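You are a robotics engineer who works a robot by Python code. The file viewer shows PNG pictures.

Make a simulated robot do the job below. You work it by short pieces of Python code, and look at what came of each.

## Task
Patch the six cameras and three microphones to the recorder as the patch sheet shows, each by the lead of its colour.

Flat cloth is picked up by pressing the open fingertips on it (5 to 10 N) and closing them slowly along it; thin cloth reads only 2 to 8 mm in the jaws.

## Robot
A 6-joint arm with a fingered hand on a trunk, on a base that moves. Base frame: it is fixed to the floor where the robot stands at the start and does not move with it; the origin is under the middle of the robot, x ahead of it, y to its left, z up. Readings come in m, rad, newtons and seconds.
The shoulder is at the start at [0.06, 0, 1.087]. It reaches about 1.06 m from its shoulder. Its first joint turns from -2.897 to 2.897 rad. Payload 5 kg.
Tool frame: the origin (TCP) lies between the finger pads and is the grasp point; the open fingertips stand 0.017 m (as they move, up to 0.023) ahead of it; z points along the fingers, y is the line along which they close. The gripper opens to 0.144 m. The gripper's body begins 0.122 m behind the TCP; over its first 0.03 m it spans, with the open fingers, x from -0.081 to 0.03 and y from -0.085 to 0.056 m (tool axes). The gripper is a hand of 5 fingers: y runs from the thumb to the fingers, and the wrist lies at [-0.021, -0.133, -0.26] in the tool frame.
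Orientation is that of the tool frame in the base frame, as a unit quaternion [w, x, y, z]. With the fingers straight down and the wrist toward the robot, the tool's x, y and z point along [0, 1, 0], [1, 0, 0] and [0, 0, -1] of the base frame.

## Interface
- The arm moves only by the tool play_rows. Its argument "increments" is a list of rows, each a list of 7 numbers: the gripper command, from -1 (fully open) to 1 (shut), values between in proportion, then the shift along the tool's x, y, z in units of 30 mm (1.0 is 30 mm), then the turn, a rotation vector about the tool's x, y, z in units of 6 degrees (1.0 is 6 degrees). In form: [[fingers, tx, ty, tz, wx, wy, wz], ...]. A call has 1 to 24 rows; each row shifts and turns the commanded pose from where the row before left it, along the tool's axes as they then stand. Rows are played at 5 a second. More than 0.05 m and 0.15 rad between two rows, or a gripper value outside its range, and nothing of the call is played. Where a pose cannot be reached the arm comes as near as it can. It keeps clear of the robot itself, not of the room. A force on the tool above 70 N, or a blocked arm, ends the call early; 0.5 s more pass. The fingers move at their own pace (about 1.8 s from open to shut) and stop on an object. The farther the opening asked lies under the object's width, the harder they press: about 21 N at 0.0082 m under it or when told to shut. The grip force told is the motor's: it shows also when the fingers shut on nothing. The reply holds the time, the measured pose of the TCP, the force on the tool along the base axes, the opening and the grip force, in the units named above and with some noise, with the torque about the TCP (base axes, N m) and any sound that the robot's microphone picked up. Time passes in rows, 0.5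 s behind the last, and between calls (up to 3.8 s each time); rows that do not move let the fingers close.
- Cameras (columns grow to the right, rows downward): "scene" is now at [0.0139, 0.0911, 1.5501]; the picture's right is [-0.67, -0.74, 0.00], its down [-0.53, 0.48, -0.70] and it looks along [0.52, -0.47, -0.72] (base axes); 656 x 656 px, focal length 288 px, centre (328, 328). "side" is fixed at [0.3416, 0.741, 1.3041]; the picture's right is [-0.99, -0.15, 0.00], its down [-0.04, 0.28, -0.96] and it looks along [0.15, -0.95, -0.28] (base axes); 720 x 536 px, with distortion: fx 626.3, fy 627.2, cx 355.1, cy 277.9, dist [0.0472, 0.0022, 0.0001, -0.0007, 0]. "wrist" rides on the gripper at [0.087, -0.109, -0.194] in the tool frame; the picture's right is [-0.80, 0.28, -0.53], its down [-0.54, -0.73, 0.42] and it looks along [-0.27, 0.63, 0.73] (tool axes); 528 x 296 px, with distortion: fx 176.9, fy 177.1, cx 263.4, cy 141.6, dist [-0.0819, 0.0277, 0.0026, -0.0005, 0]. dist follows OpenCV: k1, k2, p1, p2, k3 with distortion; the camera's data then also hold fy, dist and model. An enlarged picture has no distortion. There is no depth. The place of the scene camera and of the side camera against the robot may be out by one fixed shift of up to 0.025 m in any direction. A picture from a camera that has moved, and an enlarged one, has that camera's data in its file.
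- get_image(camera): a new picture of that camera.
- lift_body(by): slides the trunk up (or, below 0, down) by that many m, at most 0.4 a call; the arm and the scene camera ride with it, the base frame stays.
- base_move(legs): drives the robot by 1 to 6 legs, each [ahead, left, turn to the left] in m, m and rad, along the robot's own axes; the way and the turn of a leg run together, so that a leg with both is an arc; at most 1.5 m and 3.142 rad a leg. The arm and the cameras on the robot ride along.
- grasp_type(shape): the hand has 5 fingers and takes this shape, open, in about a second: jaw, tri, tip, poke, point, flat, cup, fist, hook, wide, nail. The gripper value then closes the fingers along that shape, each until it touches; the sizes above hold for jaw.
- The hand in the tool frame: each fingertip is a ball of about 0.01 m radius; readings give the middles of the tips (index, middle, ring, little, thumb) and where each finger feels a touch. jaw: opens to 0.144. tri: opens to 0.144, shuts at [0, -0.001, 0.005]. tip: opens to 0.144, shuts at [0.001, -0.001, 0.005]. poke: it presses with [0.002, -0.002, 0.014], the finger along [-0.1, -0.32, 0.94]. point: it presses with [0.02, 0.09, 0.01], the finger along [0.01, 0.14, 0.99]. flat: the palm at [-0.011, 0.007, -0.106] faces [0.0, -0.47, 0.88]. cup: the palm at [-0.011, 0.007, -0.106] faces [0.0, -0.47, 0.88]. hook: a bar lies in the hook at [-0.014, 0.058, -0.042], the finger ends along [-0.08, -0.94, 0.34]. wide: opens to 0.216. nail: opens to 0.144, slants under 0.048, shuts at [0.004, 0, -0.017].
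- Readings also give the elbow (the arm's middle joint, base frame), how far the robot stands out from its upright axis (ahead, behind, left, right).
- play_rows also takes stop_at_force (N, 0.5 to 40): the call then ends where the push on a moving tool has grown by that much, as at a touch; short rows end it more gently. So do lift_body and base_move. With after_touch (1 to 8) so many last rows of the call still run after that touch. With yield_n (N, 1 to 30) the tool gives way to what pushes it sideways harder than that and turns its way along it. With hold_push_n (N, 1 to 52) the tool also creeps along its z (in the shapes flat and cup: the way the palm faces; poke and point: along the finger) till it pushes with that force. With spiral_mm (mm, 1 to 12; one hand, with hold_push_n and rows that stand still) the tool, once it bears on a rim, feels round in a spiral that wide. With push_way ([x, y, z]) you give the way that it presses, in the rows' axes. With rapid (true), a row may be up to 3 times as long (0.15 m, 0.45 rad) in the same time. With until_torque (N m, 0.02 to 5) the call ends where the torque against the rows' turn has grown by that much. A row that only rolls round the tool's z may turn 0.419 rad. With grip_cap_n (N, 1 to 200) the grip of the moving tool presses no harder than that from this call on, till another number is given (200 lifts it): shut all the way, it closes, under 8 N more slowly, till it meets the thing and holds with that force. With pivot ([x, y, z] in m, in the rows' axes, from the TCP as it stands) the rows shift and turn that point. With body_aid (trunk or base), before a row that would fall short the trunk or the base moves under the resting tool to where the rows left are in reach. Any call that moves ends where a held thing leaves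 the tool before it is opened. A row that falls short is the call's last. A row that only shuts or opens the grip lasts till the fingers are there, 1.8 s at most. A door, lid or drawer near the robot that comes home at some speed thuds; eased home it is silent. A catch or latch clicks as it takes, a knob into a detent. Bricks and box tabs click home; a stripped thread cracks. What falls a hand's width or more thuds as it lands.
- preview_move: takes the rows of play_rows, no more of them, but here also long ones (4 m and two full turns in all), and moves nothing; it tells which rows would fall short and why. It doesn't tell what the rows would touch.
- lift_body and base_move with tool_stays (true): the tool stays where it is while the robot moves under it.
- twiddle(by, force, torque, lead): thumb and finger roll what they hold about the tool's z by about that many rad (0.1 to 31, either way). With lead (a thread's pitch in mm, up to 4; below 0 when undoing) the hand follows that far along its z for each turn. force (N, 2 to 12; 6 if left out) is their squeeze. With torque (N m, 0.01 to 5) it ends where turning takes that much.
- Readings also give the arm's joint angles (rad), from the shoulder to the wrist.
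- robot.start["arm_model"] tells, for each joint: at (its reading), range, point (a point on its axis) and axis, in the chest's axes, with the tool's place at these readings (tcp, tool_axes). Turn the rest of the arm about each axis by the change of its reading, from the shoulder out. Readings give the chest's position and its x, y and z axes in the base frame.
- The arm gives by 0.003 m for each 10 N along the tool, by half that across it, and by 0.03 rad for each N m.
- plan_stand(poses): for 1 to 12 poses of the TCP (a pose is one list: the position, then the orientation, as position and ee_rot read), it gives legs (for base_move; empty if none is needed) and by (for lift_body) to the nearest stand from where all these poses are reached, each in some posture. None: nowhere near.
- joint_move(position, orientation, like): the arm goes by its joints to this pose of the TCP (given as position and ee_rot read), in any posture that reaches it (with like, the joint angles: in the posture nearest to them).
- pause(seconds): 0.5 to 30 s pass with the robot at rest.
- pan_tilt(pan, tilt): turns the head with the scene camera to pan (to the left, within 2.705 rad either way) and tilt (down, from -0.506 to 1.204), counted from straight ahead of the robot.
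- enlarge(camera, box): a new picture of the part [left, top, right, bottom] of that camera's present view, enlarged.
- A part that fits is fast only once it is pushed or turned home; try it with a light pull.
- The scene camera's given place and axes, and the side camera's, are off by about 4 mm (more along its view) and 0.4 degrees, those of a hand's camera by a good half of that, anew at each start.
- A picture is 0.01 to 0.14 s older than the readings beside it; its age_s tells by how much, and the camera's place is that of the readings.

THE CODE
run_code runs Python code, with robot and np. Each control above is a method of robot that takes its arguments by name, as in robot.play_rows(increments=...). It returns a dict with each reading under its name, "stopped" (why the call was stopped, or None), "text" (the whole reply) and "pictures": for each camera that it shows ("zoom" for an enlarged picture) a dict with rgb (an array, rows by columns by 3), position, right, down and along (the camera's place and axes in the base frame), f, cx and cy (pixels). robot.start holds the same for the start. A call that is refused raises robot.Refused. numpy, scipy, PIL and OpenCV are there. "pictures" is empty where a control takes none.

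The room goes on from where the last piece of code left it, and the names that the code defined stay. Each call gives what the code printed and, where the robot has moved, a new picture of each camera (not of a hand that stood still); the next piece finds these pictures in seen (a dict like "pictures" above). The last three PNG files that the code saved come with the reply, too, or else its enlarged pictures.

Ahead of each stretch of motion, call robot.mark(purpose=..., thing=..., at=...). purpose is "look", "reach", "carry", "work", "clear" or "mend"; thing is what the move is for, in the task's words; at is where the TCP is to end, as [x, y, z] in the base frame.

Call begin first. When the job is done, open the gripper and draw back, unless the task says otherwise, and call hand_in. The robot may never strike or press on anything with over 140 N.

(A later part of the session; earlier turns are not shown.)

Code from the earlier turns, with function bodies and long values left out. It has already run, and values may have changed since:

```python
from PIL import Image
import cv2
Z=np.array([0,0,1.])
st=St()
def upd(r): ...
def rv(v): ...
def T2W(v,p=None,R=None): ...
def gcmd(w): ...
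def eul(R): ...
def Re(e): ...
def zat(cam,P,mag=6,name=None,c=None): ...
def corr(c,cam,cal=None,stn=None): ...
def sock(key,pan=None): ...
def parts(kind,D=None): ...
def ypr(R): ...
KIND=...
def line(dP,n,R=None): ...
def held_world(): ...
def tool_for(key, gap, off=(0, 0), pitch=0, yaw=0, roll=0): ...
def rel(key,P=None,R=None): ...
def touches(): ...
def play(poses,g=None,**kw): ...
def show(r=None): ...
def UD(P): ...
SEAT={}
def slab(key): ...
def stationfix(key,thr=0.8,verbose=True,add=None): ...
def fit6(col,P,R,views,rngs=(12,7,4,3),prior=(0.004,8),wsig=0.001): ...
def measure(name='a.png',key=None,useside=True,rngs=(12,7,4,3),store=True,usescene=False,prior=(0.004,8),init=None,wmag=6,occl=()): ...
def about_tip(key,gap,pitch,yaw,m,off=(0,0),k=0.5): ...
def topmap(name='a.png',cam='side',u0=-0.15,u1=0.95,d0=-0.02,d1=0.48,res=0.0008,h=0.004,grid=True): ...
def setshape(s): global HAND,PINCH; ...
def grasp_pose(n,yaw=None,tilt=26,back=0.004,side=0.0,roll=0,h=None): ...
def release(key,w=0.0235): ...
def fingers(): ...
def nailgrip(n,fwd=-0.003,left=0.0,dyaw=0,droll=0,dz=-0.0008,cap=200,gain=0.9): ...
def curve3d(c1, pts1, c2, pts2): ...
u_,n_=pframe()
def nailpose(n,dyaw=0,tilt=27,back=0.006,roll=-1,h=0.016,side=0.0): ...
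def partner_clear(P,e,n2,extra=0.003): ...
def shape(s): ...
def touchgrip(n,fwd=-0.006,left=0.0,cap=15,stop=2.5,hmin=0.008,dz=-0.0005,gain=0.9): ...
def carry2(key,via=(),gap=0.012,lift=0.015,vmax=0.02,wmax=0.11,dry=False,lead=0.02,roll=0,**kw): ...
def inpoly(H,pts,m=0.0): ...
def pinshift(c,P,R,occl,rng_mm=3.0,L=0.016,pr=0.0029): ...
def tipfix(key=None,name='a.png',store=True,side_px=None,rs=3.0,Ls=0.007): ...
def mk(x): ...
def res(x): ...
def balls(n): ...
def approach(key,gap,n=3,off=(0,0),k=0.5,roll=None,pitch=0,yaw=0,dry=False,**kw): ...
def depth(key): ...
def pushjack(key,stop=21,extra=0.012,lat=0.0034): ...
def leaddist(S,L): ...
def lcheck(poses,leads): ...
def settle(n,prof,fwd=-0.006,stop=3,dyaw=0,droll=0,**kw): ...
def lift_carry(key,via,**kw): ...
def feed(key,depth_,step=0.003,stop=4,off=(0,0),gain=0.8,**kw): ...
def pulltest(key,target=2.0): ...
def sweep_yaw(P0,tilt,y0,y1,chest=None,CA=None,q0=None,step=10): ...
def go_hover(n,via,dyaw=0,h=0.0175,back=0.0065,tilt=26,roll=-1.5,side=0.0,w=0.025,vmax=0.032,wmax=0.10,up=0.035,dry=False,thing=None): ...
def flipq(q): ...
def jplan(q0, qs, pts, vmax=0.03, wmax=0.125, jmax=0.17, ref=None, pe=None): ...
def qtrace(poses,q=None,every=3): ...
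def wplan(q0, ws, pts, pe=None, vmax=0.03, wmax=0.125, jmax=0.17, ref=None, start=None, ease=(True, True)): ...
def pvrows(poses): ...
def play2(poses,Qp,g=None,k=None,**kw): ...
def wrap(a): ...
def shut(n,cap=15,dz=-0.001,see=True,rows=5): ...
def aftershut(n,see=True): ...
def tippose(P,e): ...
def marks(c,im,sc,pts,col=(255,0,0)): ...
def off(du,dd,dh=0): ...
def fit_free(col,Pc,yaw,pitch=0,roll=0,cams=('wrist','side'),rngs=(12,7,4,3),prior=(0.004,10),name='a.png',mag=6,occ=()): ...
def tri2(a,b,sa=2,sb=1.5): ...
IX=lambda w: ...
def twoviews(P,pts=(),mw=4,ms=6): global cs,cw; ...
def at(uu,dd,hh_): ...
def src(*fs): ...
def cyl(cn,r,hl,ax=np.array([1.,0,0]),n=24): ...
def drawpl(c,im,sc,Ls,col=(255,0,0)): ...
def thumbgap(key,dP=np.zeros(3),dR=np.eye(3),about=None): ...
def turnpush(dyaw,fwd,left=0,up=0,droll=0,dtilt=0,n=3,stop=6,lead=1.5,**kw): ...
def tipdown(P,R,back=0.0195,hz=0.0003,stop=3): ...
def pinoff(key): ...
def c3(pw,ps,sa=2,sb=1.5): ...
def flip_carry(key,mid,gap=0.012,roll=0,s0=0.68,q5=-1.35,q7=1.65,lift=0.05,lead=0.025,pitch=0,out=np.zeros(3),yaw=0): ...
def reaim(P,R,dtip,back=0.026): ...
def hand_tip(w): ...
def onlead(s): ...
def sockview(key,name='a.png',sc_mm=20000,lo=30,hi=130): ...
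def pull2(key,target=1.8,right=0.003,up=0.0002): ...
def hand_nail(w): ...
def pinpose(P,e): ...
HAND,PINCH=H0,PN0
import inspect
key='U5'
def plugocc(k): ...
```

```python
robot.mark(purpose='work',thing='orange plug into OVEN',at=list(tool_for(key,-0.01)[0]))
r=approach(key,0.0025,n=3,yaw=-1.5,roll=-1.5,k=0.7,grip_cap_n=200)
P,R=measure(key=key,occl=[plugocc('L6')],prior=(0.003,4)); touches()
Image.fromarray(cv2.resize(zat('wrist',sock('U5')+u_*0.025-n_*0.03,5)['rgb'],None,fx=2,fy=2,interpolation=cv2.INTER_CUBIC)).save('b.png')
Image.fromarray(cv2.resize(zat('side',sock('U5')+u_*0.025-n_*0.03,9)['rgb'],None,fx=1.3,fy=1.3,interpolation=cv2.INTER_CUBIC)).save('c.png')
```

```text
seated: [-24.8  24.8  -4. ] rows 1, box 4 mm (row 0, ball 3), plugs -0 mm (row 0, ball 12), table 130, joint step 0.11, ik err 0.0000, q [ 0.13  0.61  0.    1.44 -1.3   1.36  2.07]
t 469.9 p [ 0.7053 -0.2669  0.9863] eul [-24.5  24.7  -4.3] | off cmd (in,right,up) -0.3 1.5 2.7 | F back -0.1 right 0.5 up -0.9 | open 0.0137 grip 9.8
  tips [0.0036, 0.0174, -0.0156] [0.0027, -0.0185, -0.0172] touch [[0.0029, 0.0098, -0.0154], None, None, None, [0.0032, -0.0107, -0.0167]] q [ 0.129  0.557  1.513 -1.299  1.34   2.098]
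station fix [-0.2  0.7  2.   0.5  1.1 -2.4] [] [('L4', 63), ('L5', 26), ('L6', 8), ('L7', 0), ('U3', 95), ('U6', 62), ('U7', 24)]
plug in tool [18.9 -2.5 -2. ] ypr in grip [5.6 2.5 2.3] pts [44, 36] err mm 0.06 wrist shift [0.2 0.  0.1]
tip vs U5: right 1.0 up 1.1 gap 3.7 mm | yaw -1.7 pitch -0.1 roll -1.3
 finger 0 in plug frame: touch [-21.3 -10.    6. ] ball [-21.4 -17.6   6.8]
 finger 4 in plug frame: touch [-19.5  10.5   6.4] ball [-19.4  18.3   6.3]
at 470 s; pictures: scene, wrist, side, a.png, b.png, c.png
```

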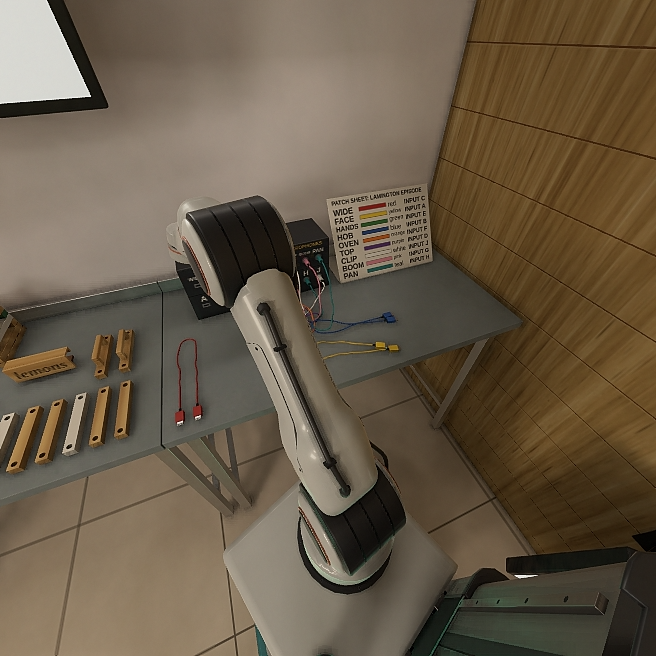

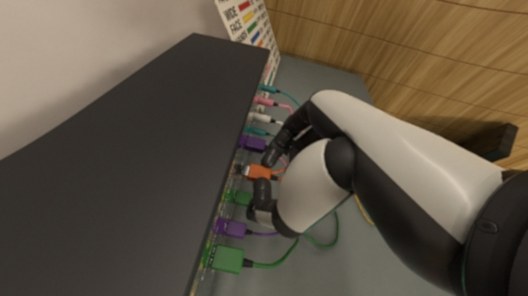

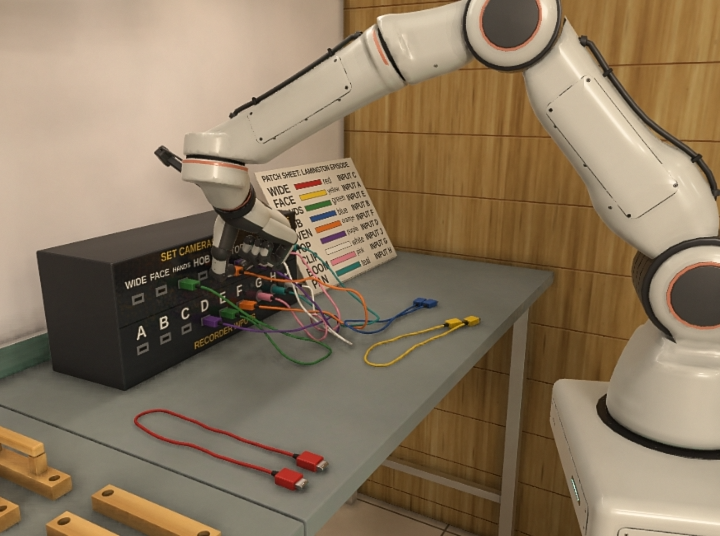

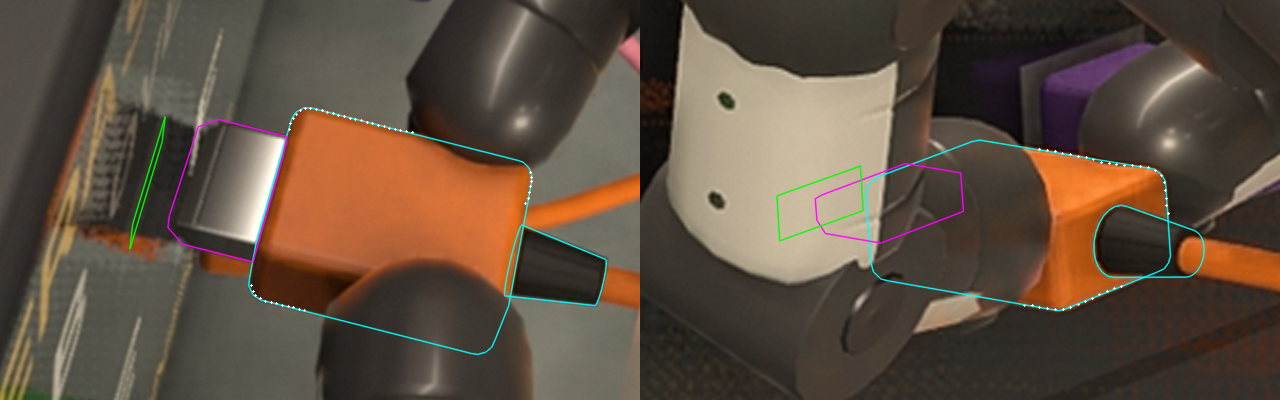

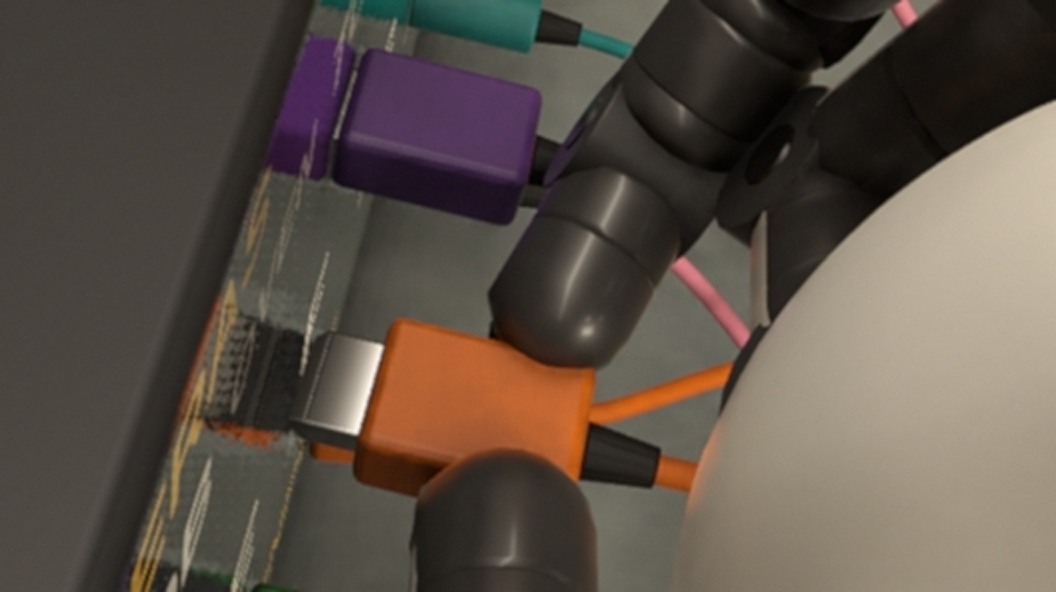

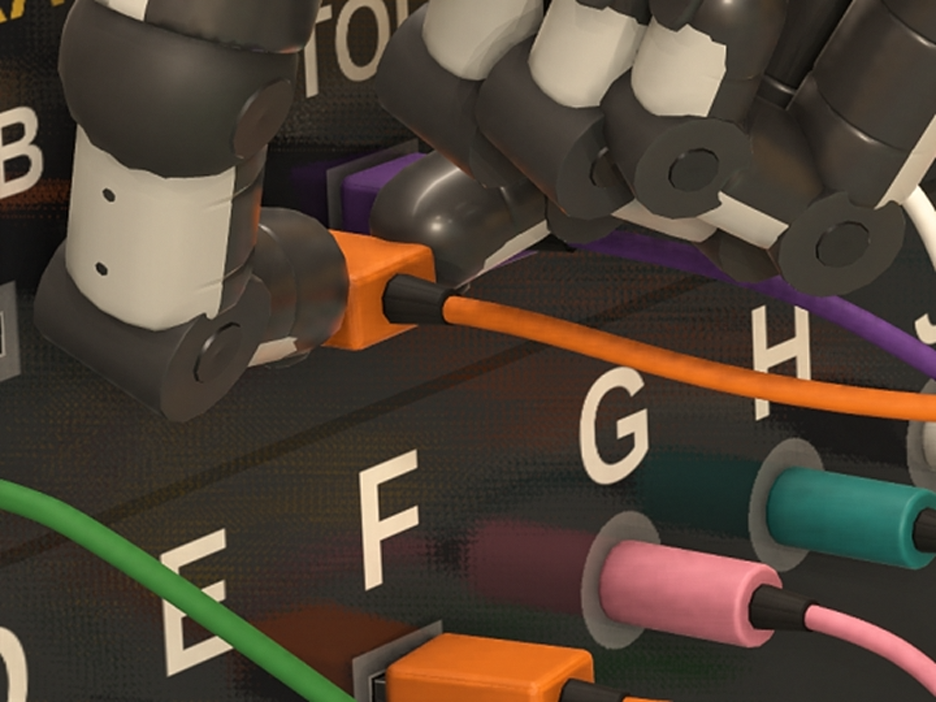

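```python
r=feed(key,0.0055,step=0.002,stop=9,gain=0.9); show()
P,R=measure(key=key,occl=[plugocc('L6')],prior=(0.003,4)); touches()
Image.fromarray(cv2.resize(zat('wrist',sock('U5')+u_*0.025-n_*0.03,5)['rgb'],None,fx=2,fy=2,interpolation=cv2.INTER_CUBIC)).save('b.png')
Image.fromarray(cv2.resize(zat('side',sock('U5')+u_*0.025-n_*0.03,9)['rgb'],None,fx=1.3,fy=1.3,interpolation=cv2.INTER_CUBIC)).save('c.png')
```

```text
t 471.6 p [ 0.7128 -0.2691  0.9845] eul [-24.8  24.9  -3.9] | off cmd (in,right,up) -1.7 2.0 1.9 | F back 6.6 right 0.7 up 0.4 | open 0.0138 grip 21.4
  tips [0.0036, 0.0174, -0.0156] [0.0021, -0.0179, -0.0176] touch [[0.0014, 0.011, -0.0128], None, None, None, [-0.0006, -0.0098, -0.0137]] q [ 0.129  0.581  1.475 -1.297  1.351  2.086]
station fix [ 1.1  1.   0.3  1.3 -0.1 -0.6] [] [('L4', 53), ('L5', 14), ('L6', 3), ('L7', 0), ('U3', 98), ('U6', 44), ('U7', 25)]
plug in tool [19.  -3.3 -3.4] ypr in grip [7.7 1.7 2.1] pts [45, 34] err mm 0.05 wrist shift [0.3 0.1 0.1]
tip vs U5: right -0.5 up 0.5 gap -3.7 mm | yaw 0.2 pitch -0.9 roll -1.1
 finger 0 in plug frame: touch [-21.7 -11.4   1.4] ball [-21.8 -17.7   5.1]
 finger 4 in plug frame: touch [-21.1   9.5   0.5] ball [-19.2  17.6   4.9]
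at 472 s; pictures: scene, wrist, side, a.png, b.png, c.png
```

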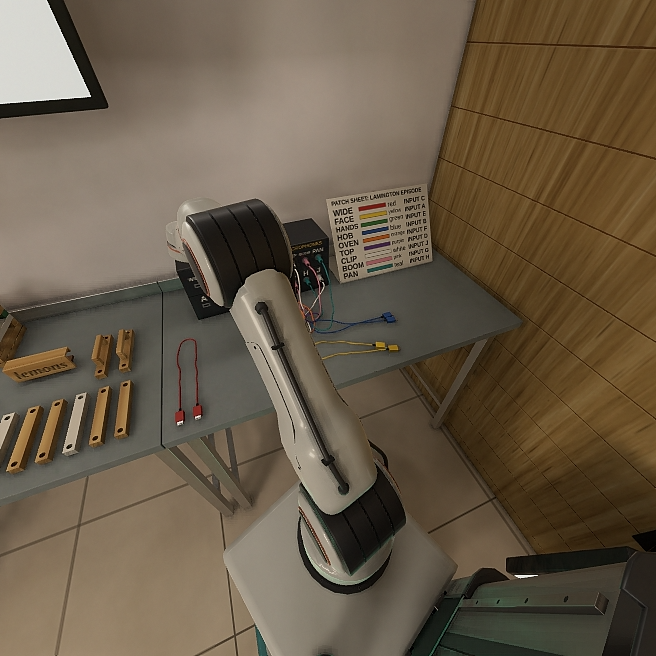

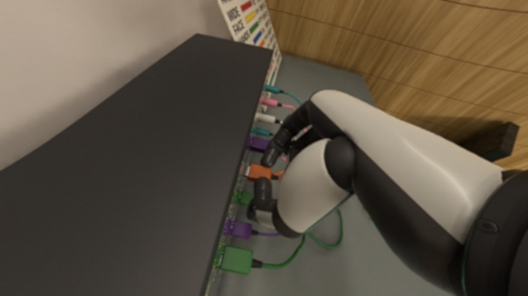

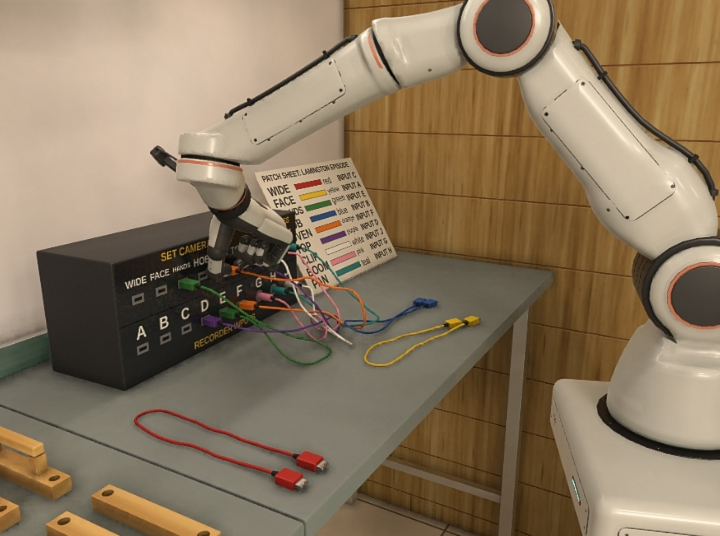

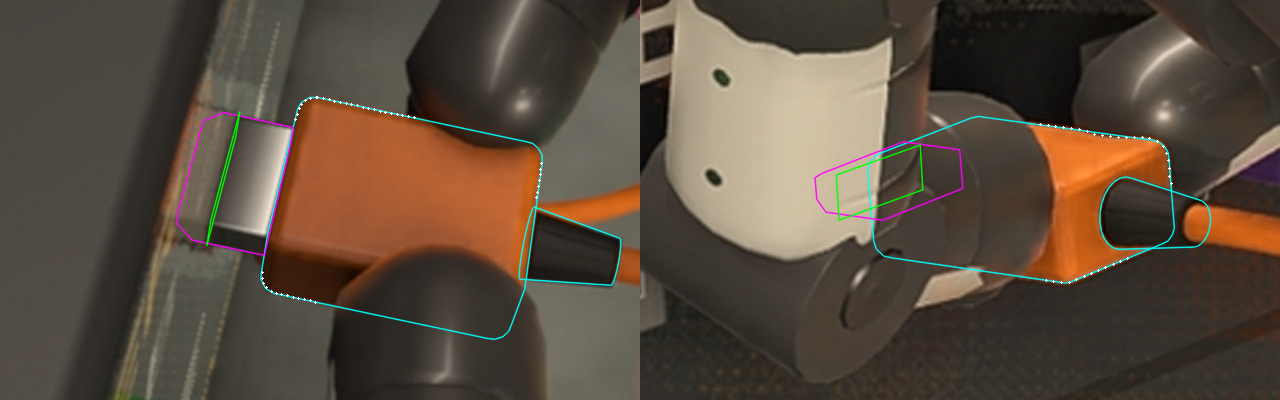

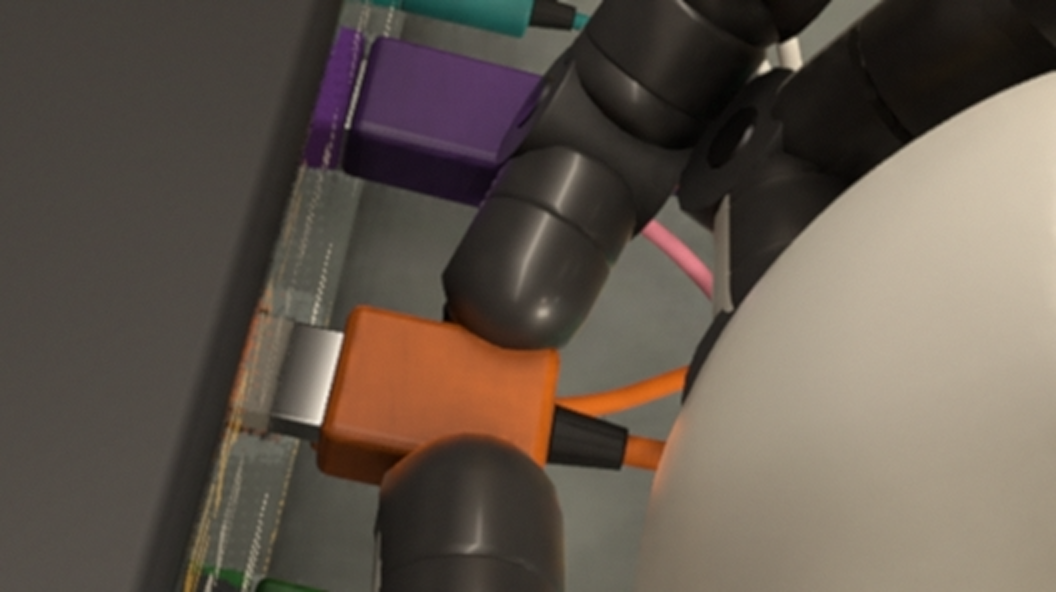

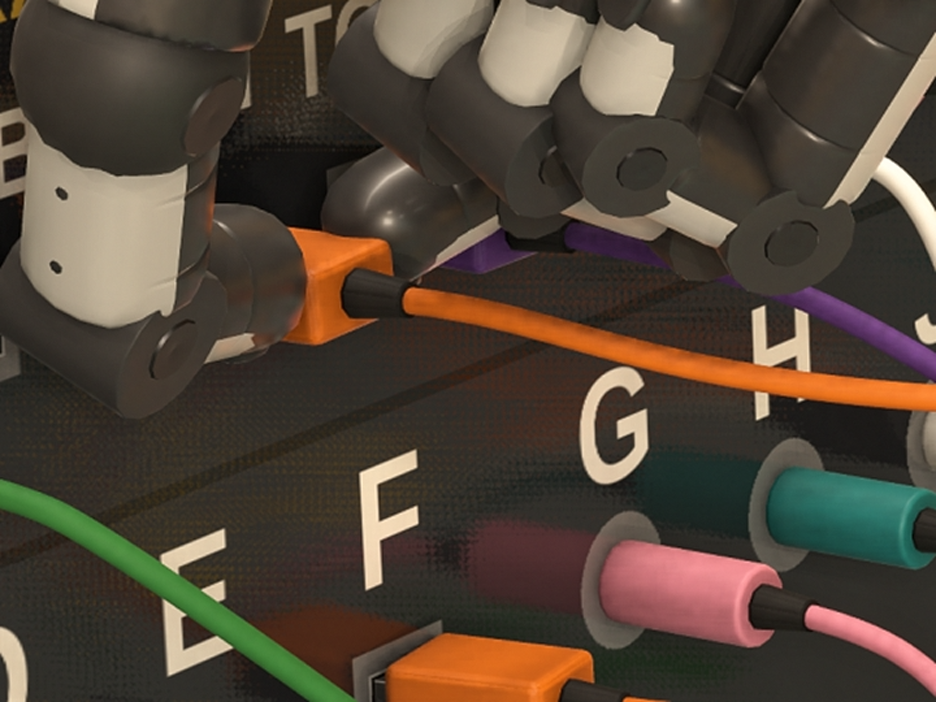

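```python
def push2(fwd,left=0,up=0,dyaw=0,droll=0,dtilt=0,prof=(0.15,0.4,0.7,1.0),rprof=(0.75,1,1,1),lprof=(0.25,0.6,0.95,1.0),stop=16,**kw):
    pin=st.cp+st.cR@PINCH; e=eul(st.cR); poses=[]
    for s,sr,sl in zip(prof,rprof,lprof):
        Q=Re(e+np.array([dyaw,dtilt,droll])*sr); poses.append((pin+n_*fwd*s-u_*left*sl+Z*up*sr-Q@PINCH,Q))
    r=play(poses,stop_at_force=stop,**kw); show(); return r
r=push2(0.0128,left=0.003,up=0.0004,dyaw=-1.0,droll=-3.5)
P,R=measure(key=key,occl=[plugocc('L6')],prior=(0.003,4)); touches()
Image.fromarray(cv2.resize(zat('wrist',sock('U5')+u_*0.025-n_*0.03,5)['rgb'],None,fx=2,fy=2,interpolation=cv2.INTER_CUBIC)).save('b.png')
Image.fromarray(cv2.resize(zat('side',sock('U5')+u_*0.025-n_*0.03,9)['rgb'],None,fx=1.3,fy=1.3,interpolation=cv2.INTER_CUBIC)).save('c.png')
```

```text
t 472.9 p [ 0.7218 -0.2683  0.9856] eul [-26.2  24.7  -7.3] | off cmd (in,right,up) -6.0 0.3 2.4 | F back 18.3 right 3.7 up 3.5 | open 0.0138 grip 21.1
  tips [0.0037, 0.0172, -0.0155] [-0.0006, -0.018, -0.0188] touch [[0.002, 0.0109, -0.0142], None, None, None, [-0.0029, -0.0088, -0.0106]] q [ 0.11   0.649  1.386 -1.356  1.461  2.066]
station fix [ 0.8 -0.6  0.9  0.5 -1.  -0.1] [] [('L4', 38), ('L5', 7), ('L6', 11), ('L7', 13), ('U3', 98), ('U6', 20), ('U7', 25)]
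plug in tool [12.1  1.2 -5.3] ypr in grip [ 7.2 -0.5  3.8] pts [40, 50] err mm 0.05 wrist shift [0.2 0.  0.1]
tip vs U5: right -0.1 up 0.3 gap -4.2 mm | yaw -3.4 pitch -3.4 roll -2.5
 finger 0 in plug frame: touch [-14.1  -7.8   3.7] ball [-14.  -14.    6.1]
 finger 4 in plug frame: touch [-14.3  11.7  -3. ] ball [-14.9  21.6   4.7]
at 473 s; pictures: scene, wrist, side, a.png, b.png, c.png
```

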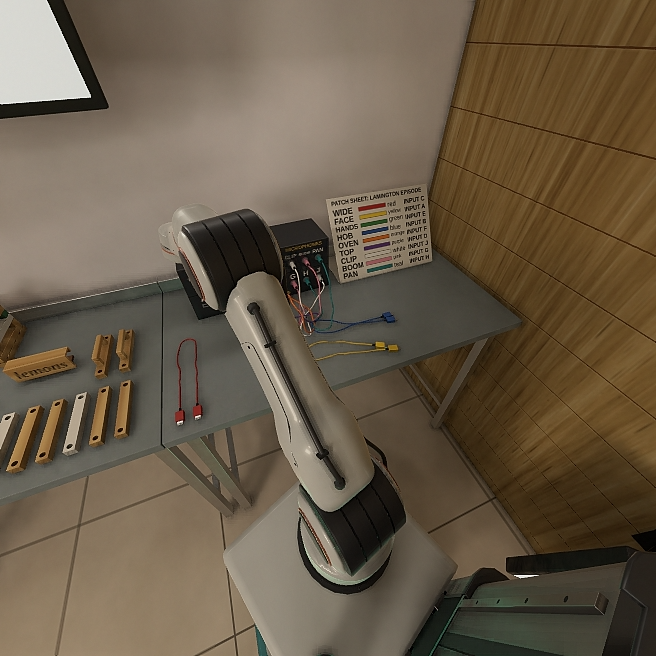

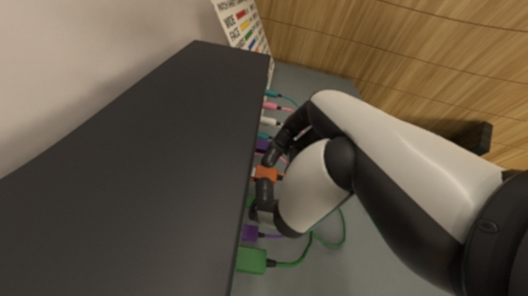

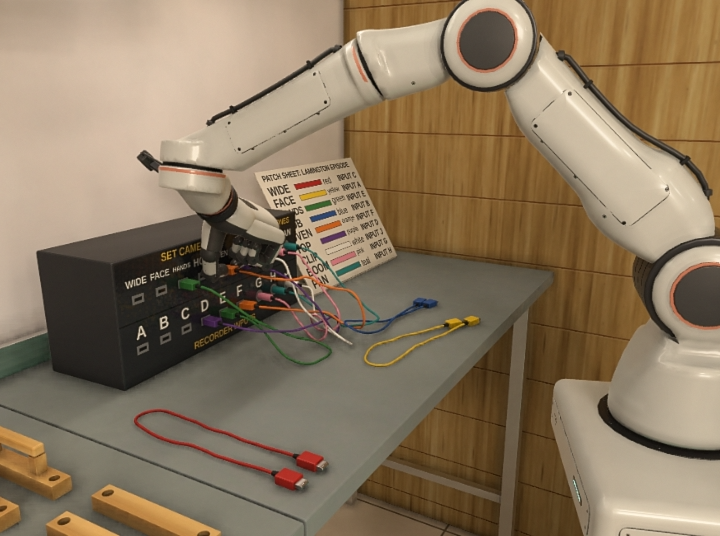

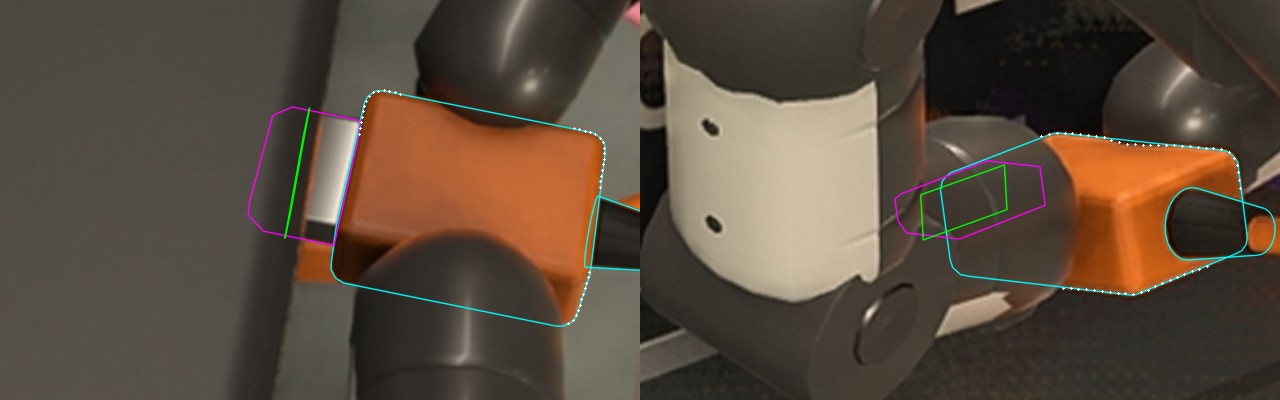

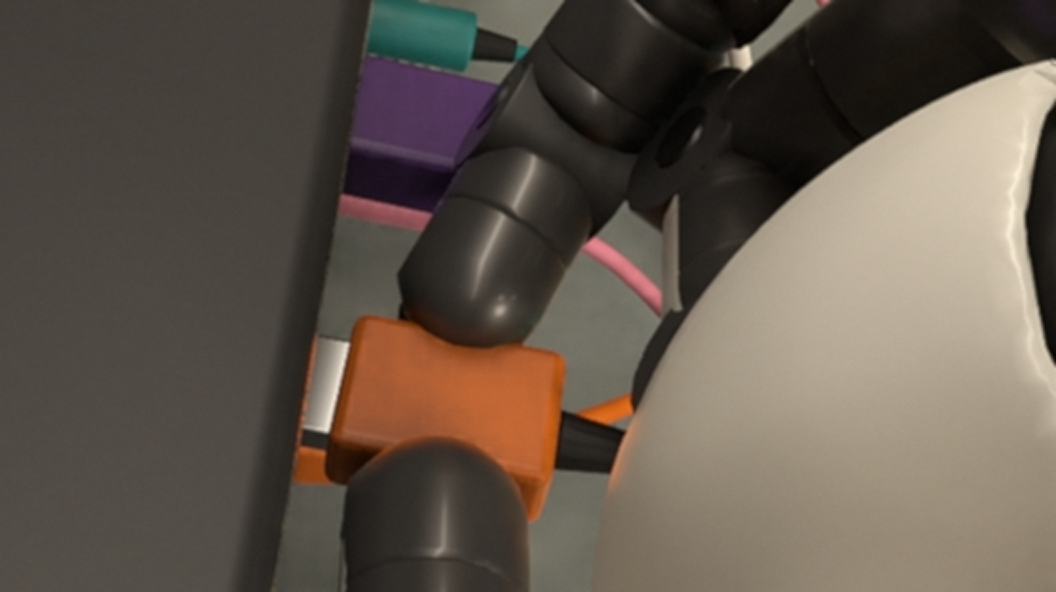

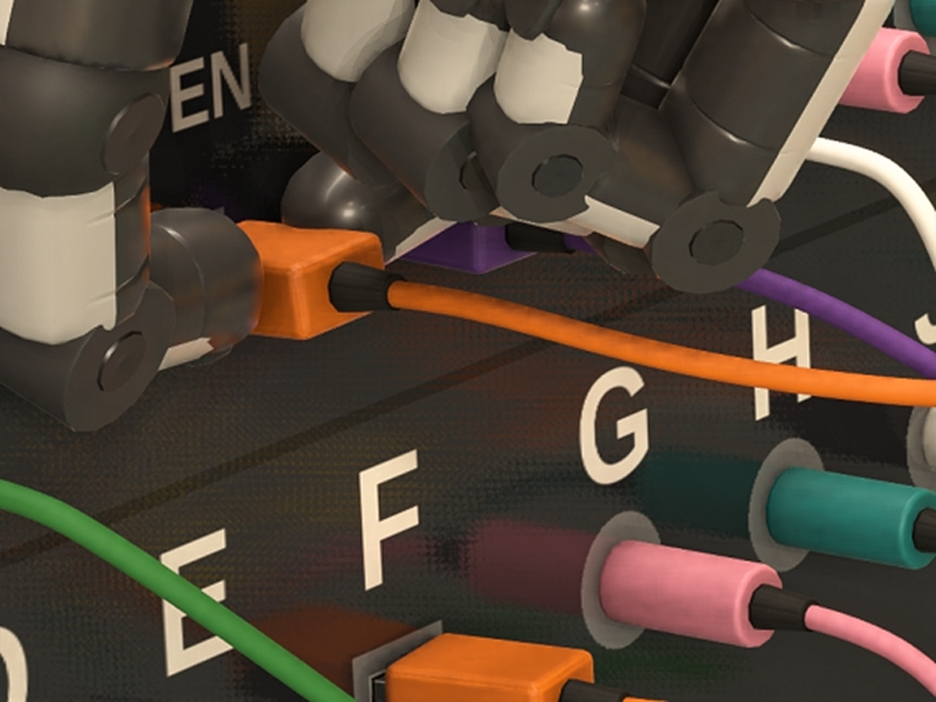

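```python
robot.mark(purpose='mend',thing='orange plug in OVEN: unload and shift the grip to its rear',at=list(st.p-n_*0.002))
poses=line(-n_*0.0075+u_*0.0025,3)
r=play(poses); show()
P,R=measure(key=key,occl=[plugocc('L6')],prior=(0.003,4)); touches()
```

```text
t 473.8 p [ 0.7198 -0.2713  0.9846] eul [-26.   25.   -7.4] | off cmd (in,right,up) 0.6 1.2 1.4 | F back 3.3 right -1.2 up 0.2 | open 0.013 grip 20.8
  tips [0.0037, 0.0172, -0.0155] [0.0016, -0.018, -0.0185] touch [[0.0025, 0.0094, -0.0151], None, None, None, [-0.002, -0.0098, -0.011]] q [ 0.11   0.641  1.401 -1.36   1.456  2.075]
station fix [ 0.1  0.6  1.2  1.5  0.4 -0.9] [] [('L4', 51), ('L5', 4), ('L6', 7), ('L7', 13), ('U3', 99), ('U6', 18), ('U7', 24)]
plug in tool [12.9 -2.1 -6.3] ypr in grip [ 7.1 -0.5  4.3] pts [45, 47] err mm 0.04 wrist shift [ 0.1 -0.   0.1]
tip vs U5: right 0.1 up 0.2 gap -4.2 mm | yaw -3.4 pitch -3.2 roll -2.1
 finger 0 in plug frame: touch [-14.6  -9.5   3.8] ball [-14.7 -17.2   5.3]
 finger 4 in plug frame: touch [-14.3   9.4  -3.4] ball [-13.6  18.1   4.3]
at 474 s; pictures: scene, wrist, side, a.png
```

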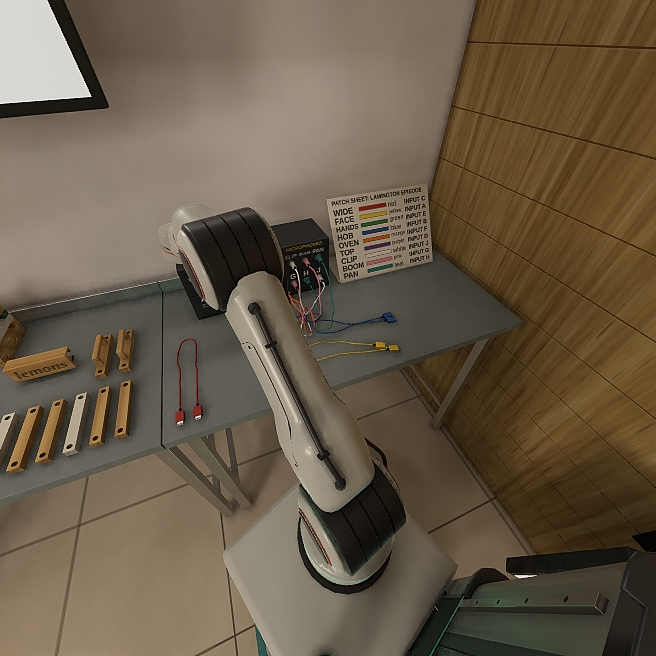

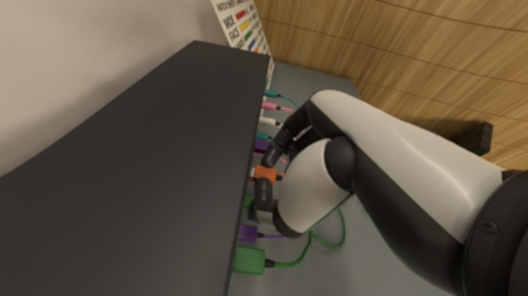

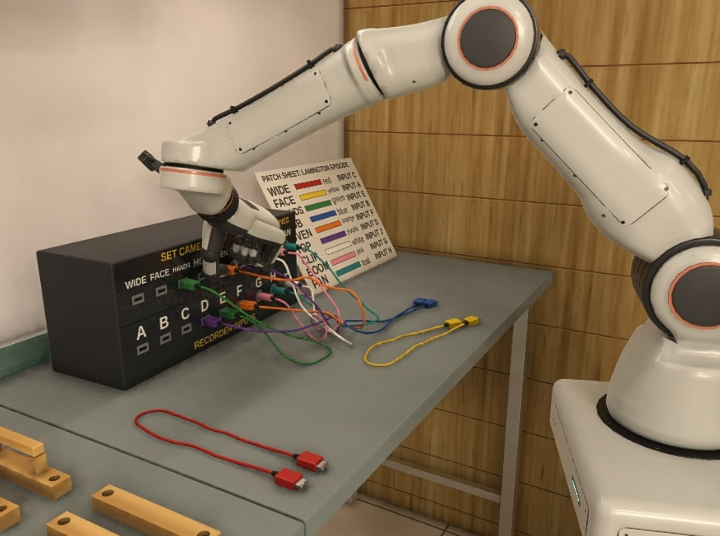

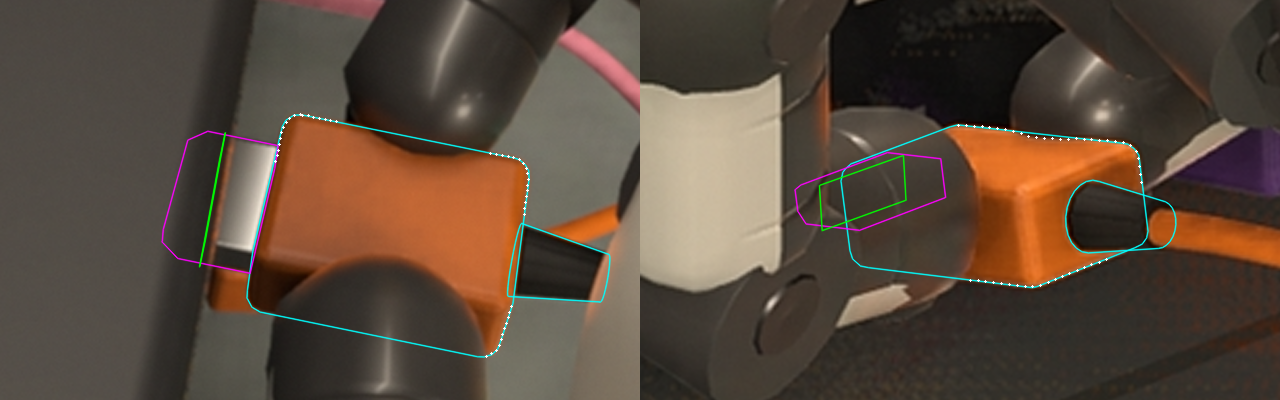

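```python
HW=held_world()
r=play([(st.cp-n_*0.001+Z*0.0008-u_*0.0003,st.cR)]*2,gcmd(0.022)); show()
P,R=measure(key=key,occl=[plugocc('L6')],prior=(0.003,6),init=HW,store=False)
def bplug(P,R):
    for i in (0,4): print('  ball',i,(R.T@(T2W(st.r['fingertips'][i])-P)*1000).round(1),'world',((UD(T2W(st.r['fingertips'][i]))-UD(sock(key)))*1000).round(1))
bplug(P,R)
```

```text
t 474.6 p [ 0.7183 -0.2697  0.9864] eul [-25.8  24.8  -7.8] | off cmd (in,right,up) -0.4 0.5 2.4 | F back -1.0 right -0.4 up 0.2 | open 0.0175 grip 0.0
  tips [0.0042, 0.0196, -0.0146] [0.0008, -0.0213, -0.0176] touch None q [ 0.108  0.639  1.405 -1.363  1.459  2.072]
station fix [ 1.   1.1  1.3  2.  -0.9 -0.6] [] [('L4', 41), ('L5', 7), ('L6', 12), ('L7', 13), ('U3', 99), ('U6', 19), ('U7', 24)]
plug in tool [13.6 -0.8 -3.2] ypr in grip [12.4  5.2  4.7] pts [45, 55] err mm 0.04 wrist shift [-0.1 -0.1  0.1]
tip vs U5: right -0.2 up 0.4 gap -4.0 mm | yaw 2.6 pitch 1.7 roll -1.8
  ball 0 [-17.1 -16.3   8.8] world [17.  22.6  9. ]
  ball 4 [-12.5  24.5   6.2] world [-23.8  19.7   5.2]
at 475 s; pictures: scene, wrist, side, a.png
```

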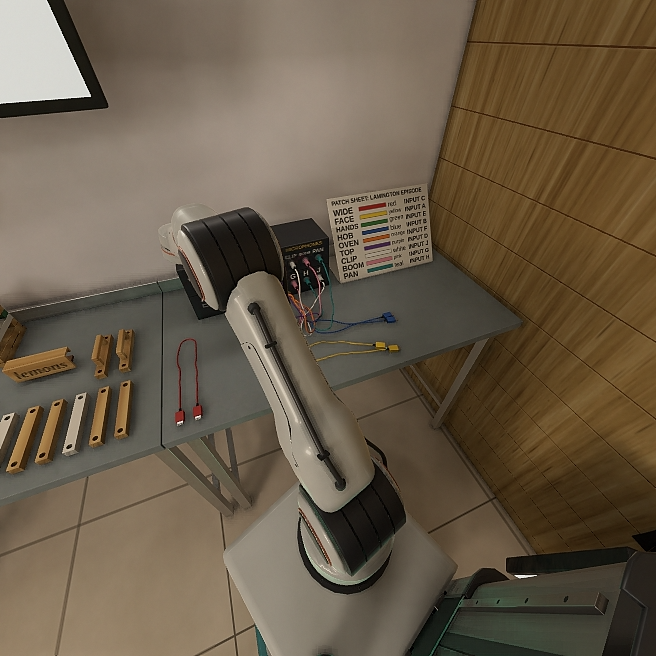

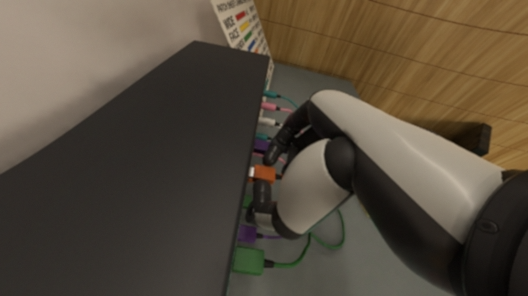

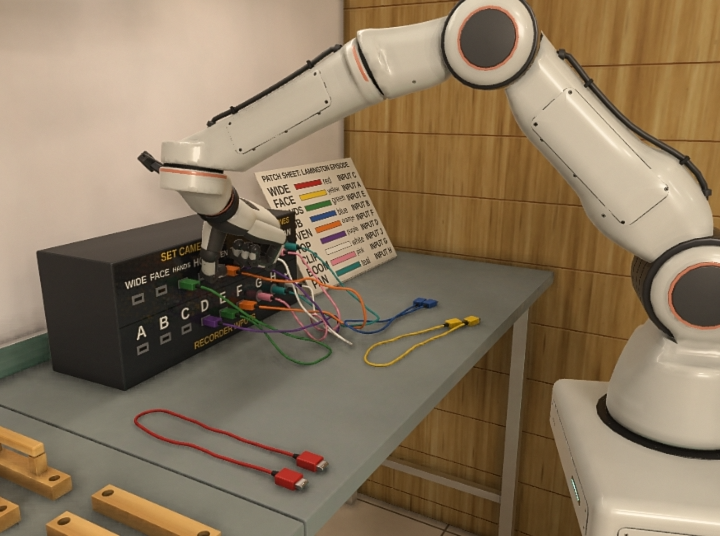

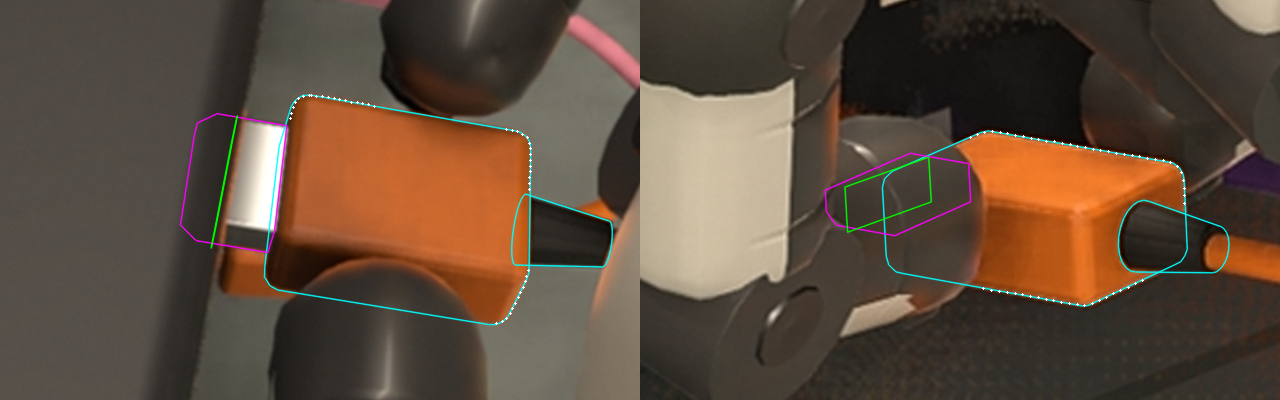

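```python
g=robot.get_image(camera='wrist'); print([k for k in g.keys()])
if 'fingertips' in g: upd(g); show(); bplug(P,R)
```

```text
['stopped', 'text', 'taken', 'pictures']
at 475 s; pictures: none, as the robot has not moved
```

```python
HW=(P,R)
def relposes(steps):
    # steps: (in,right,up, dyaw,dtilt,droll) of the pinch point, mm and degrees, from the commanded pose
    pin=st.cp+st.cR@PINCH; e=eul(st.cR); out=[]
    for s in steps:
        s=list(s)+[0]*(6-len(s)); Q=Re(e+np.array(s[3:6])); out.append((pin+(n_*s[0]+u_*s[1]+Z*s[2])/1000-Q@PINCH,Q))
    return out
poses=relposes([(-2,2,0.8),(-7,3.2,1),(-14,3.6,0.5,0,0,1),(-21,3.6,-2,0,0,3.5),(-25,3.6,-4.2,0,0,5.2),(-26,3.6,-4.8,0,0,5.5)])
poses+=[poses[-1]]*2
robot.mark(purpose='mend',thing='orange plug in OVEN: fingertips behind its shoulders',at=list(poses[-1][0]))
r=play(poses,[gcmd(0.022)]*5+[gcmd(0.006)]*3); show()
P,R=measure(key=key,occl=[plugocc('L6')],prior=(0.003,6),init=HW,store=False); bplug(P,R)
Image.fromarray(cv2.resize(zat('wrist',sock('U5')+u_*0.015-n_*0.03,5)['rgb'],None,fx=2,fy=2,interpolation=cv2.INTER_CUBIC)).save('b.png')
Image.fromarray(cv2.resize(zat('side',sock('U5')+u_*0.015-n_*0.03,9)['rgb'],None,fx=1.3,fy=1.3,interpolation=cv2.INTER_CUBIC)).save('c.png')
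```

```text
t 477.2 p [ 0.6922 -0.2636  0.9808] eul [-25.6  24.5  -2.3] | off cmd (in,right,up) -1.3 1.2 1.8 | F back 0.1 right -0.1 up 0.0 | open 0.0075 grip 0.1
  tips [0.0043, 0.0129, -0.0161] [0.0024, -0.0159, -0.0181] touch None q [ 0.134  0.52   1.569 -1.267  1.306  2.124]
station fix [ 1.1  0.1  0.7  1.4  0.2 -0.3] [] [('L4', 66), ('L5', 61), ('L6', 8), ('L7', 5), ('U3', 93), ('U6', 67), ('U7', 24)]
plug in tool [39.3 -6.4  3.2] ypr in grip [11.9  6.9 -0. ] pts [137, 0] err mm 0.04 wrist shift [0. 0. 0.]
tip vs U5: right 0.2 up 0.0 gap -3.8 mm | yaw 4.4 pitch 4.1 roll -1.6
  ball 0 [-42.6 -10.7   6.5] world [14.7 48.2  3. ]
  ball 4 [-39.2  18.1   7. ] world [-14.2  46.9   3. ]
at 477 s; pictures: scene, wrist, side, a.png, b.png, c.png
```

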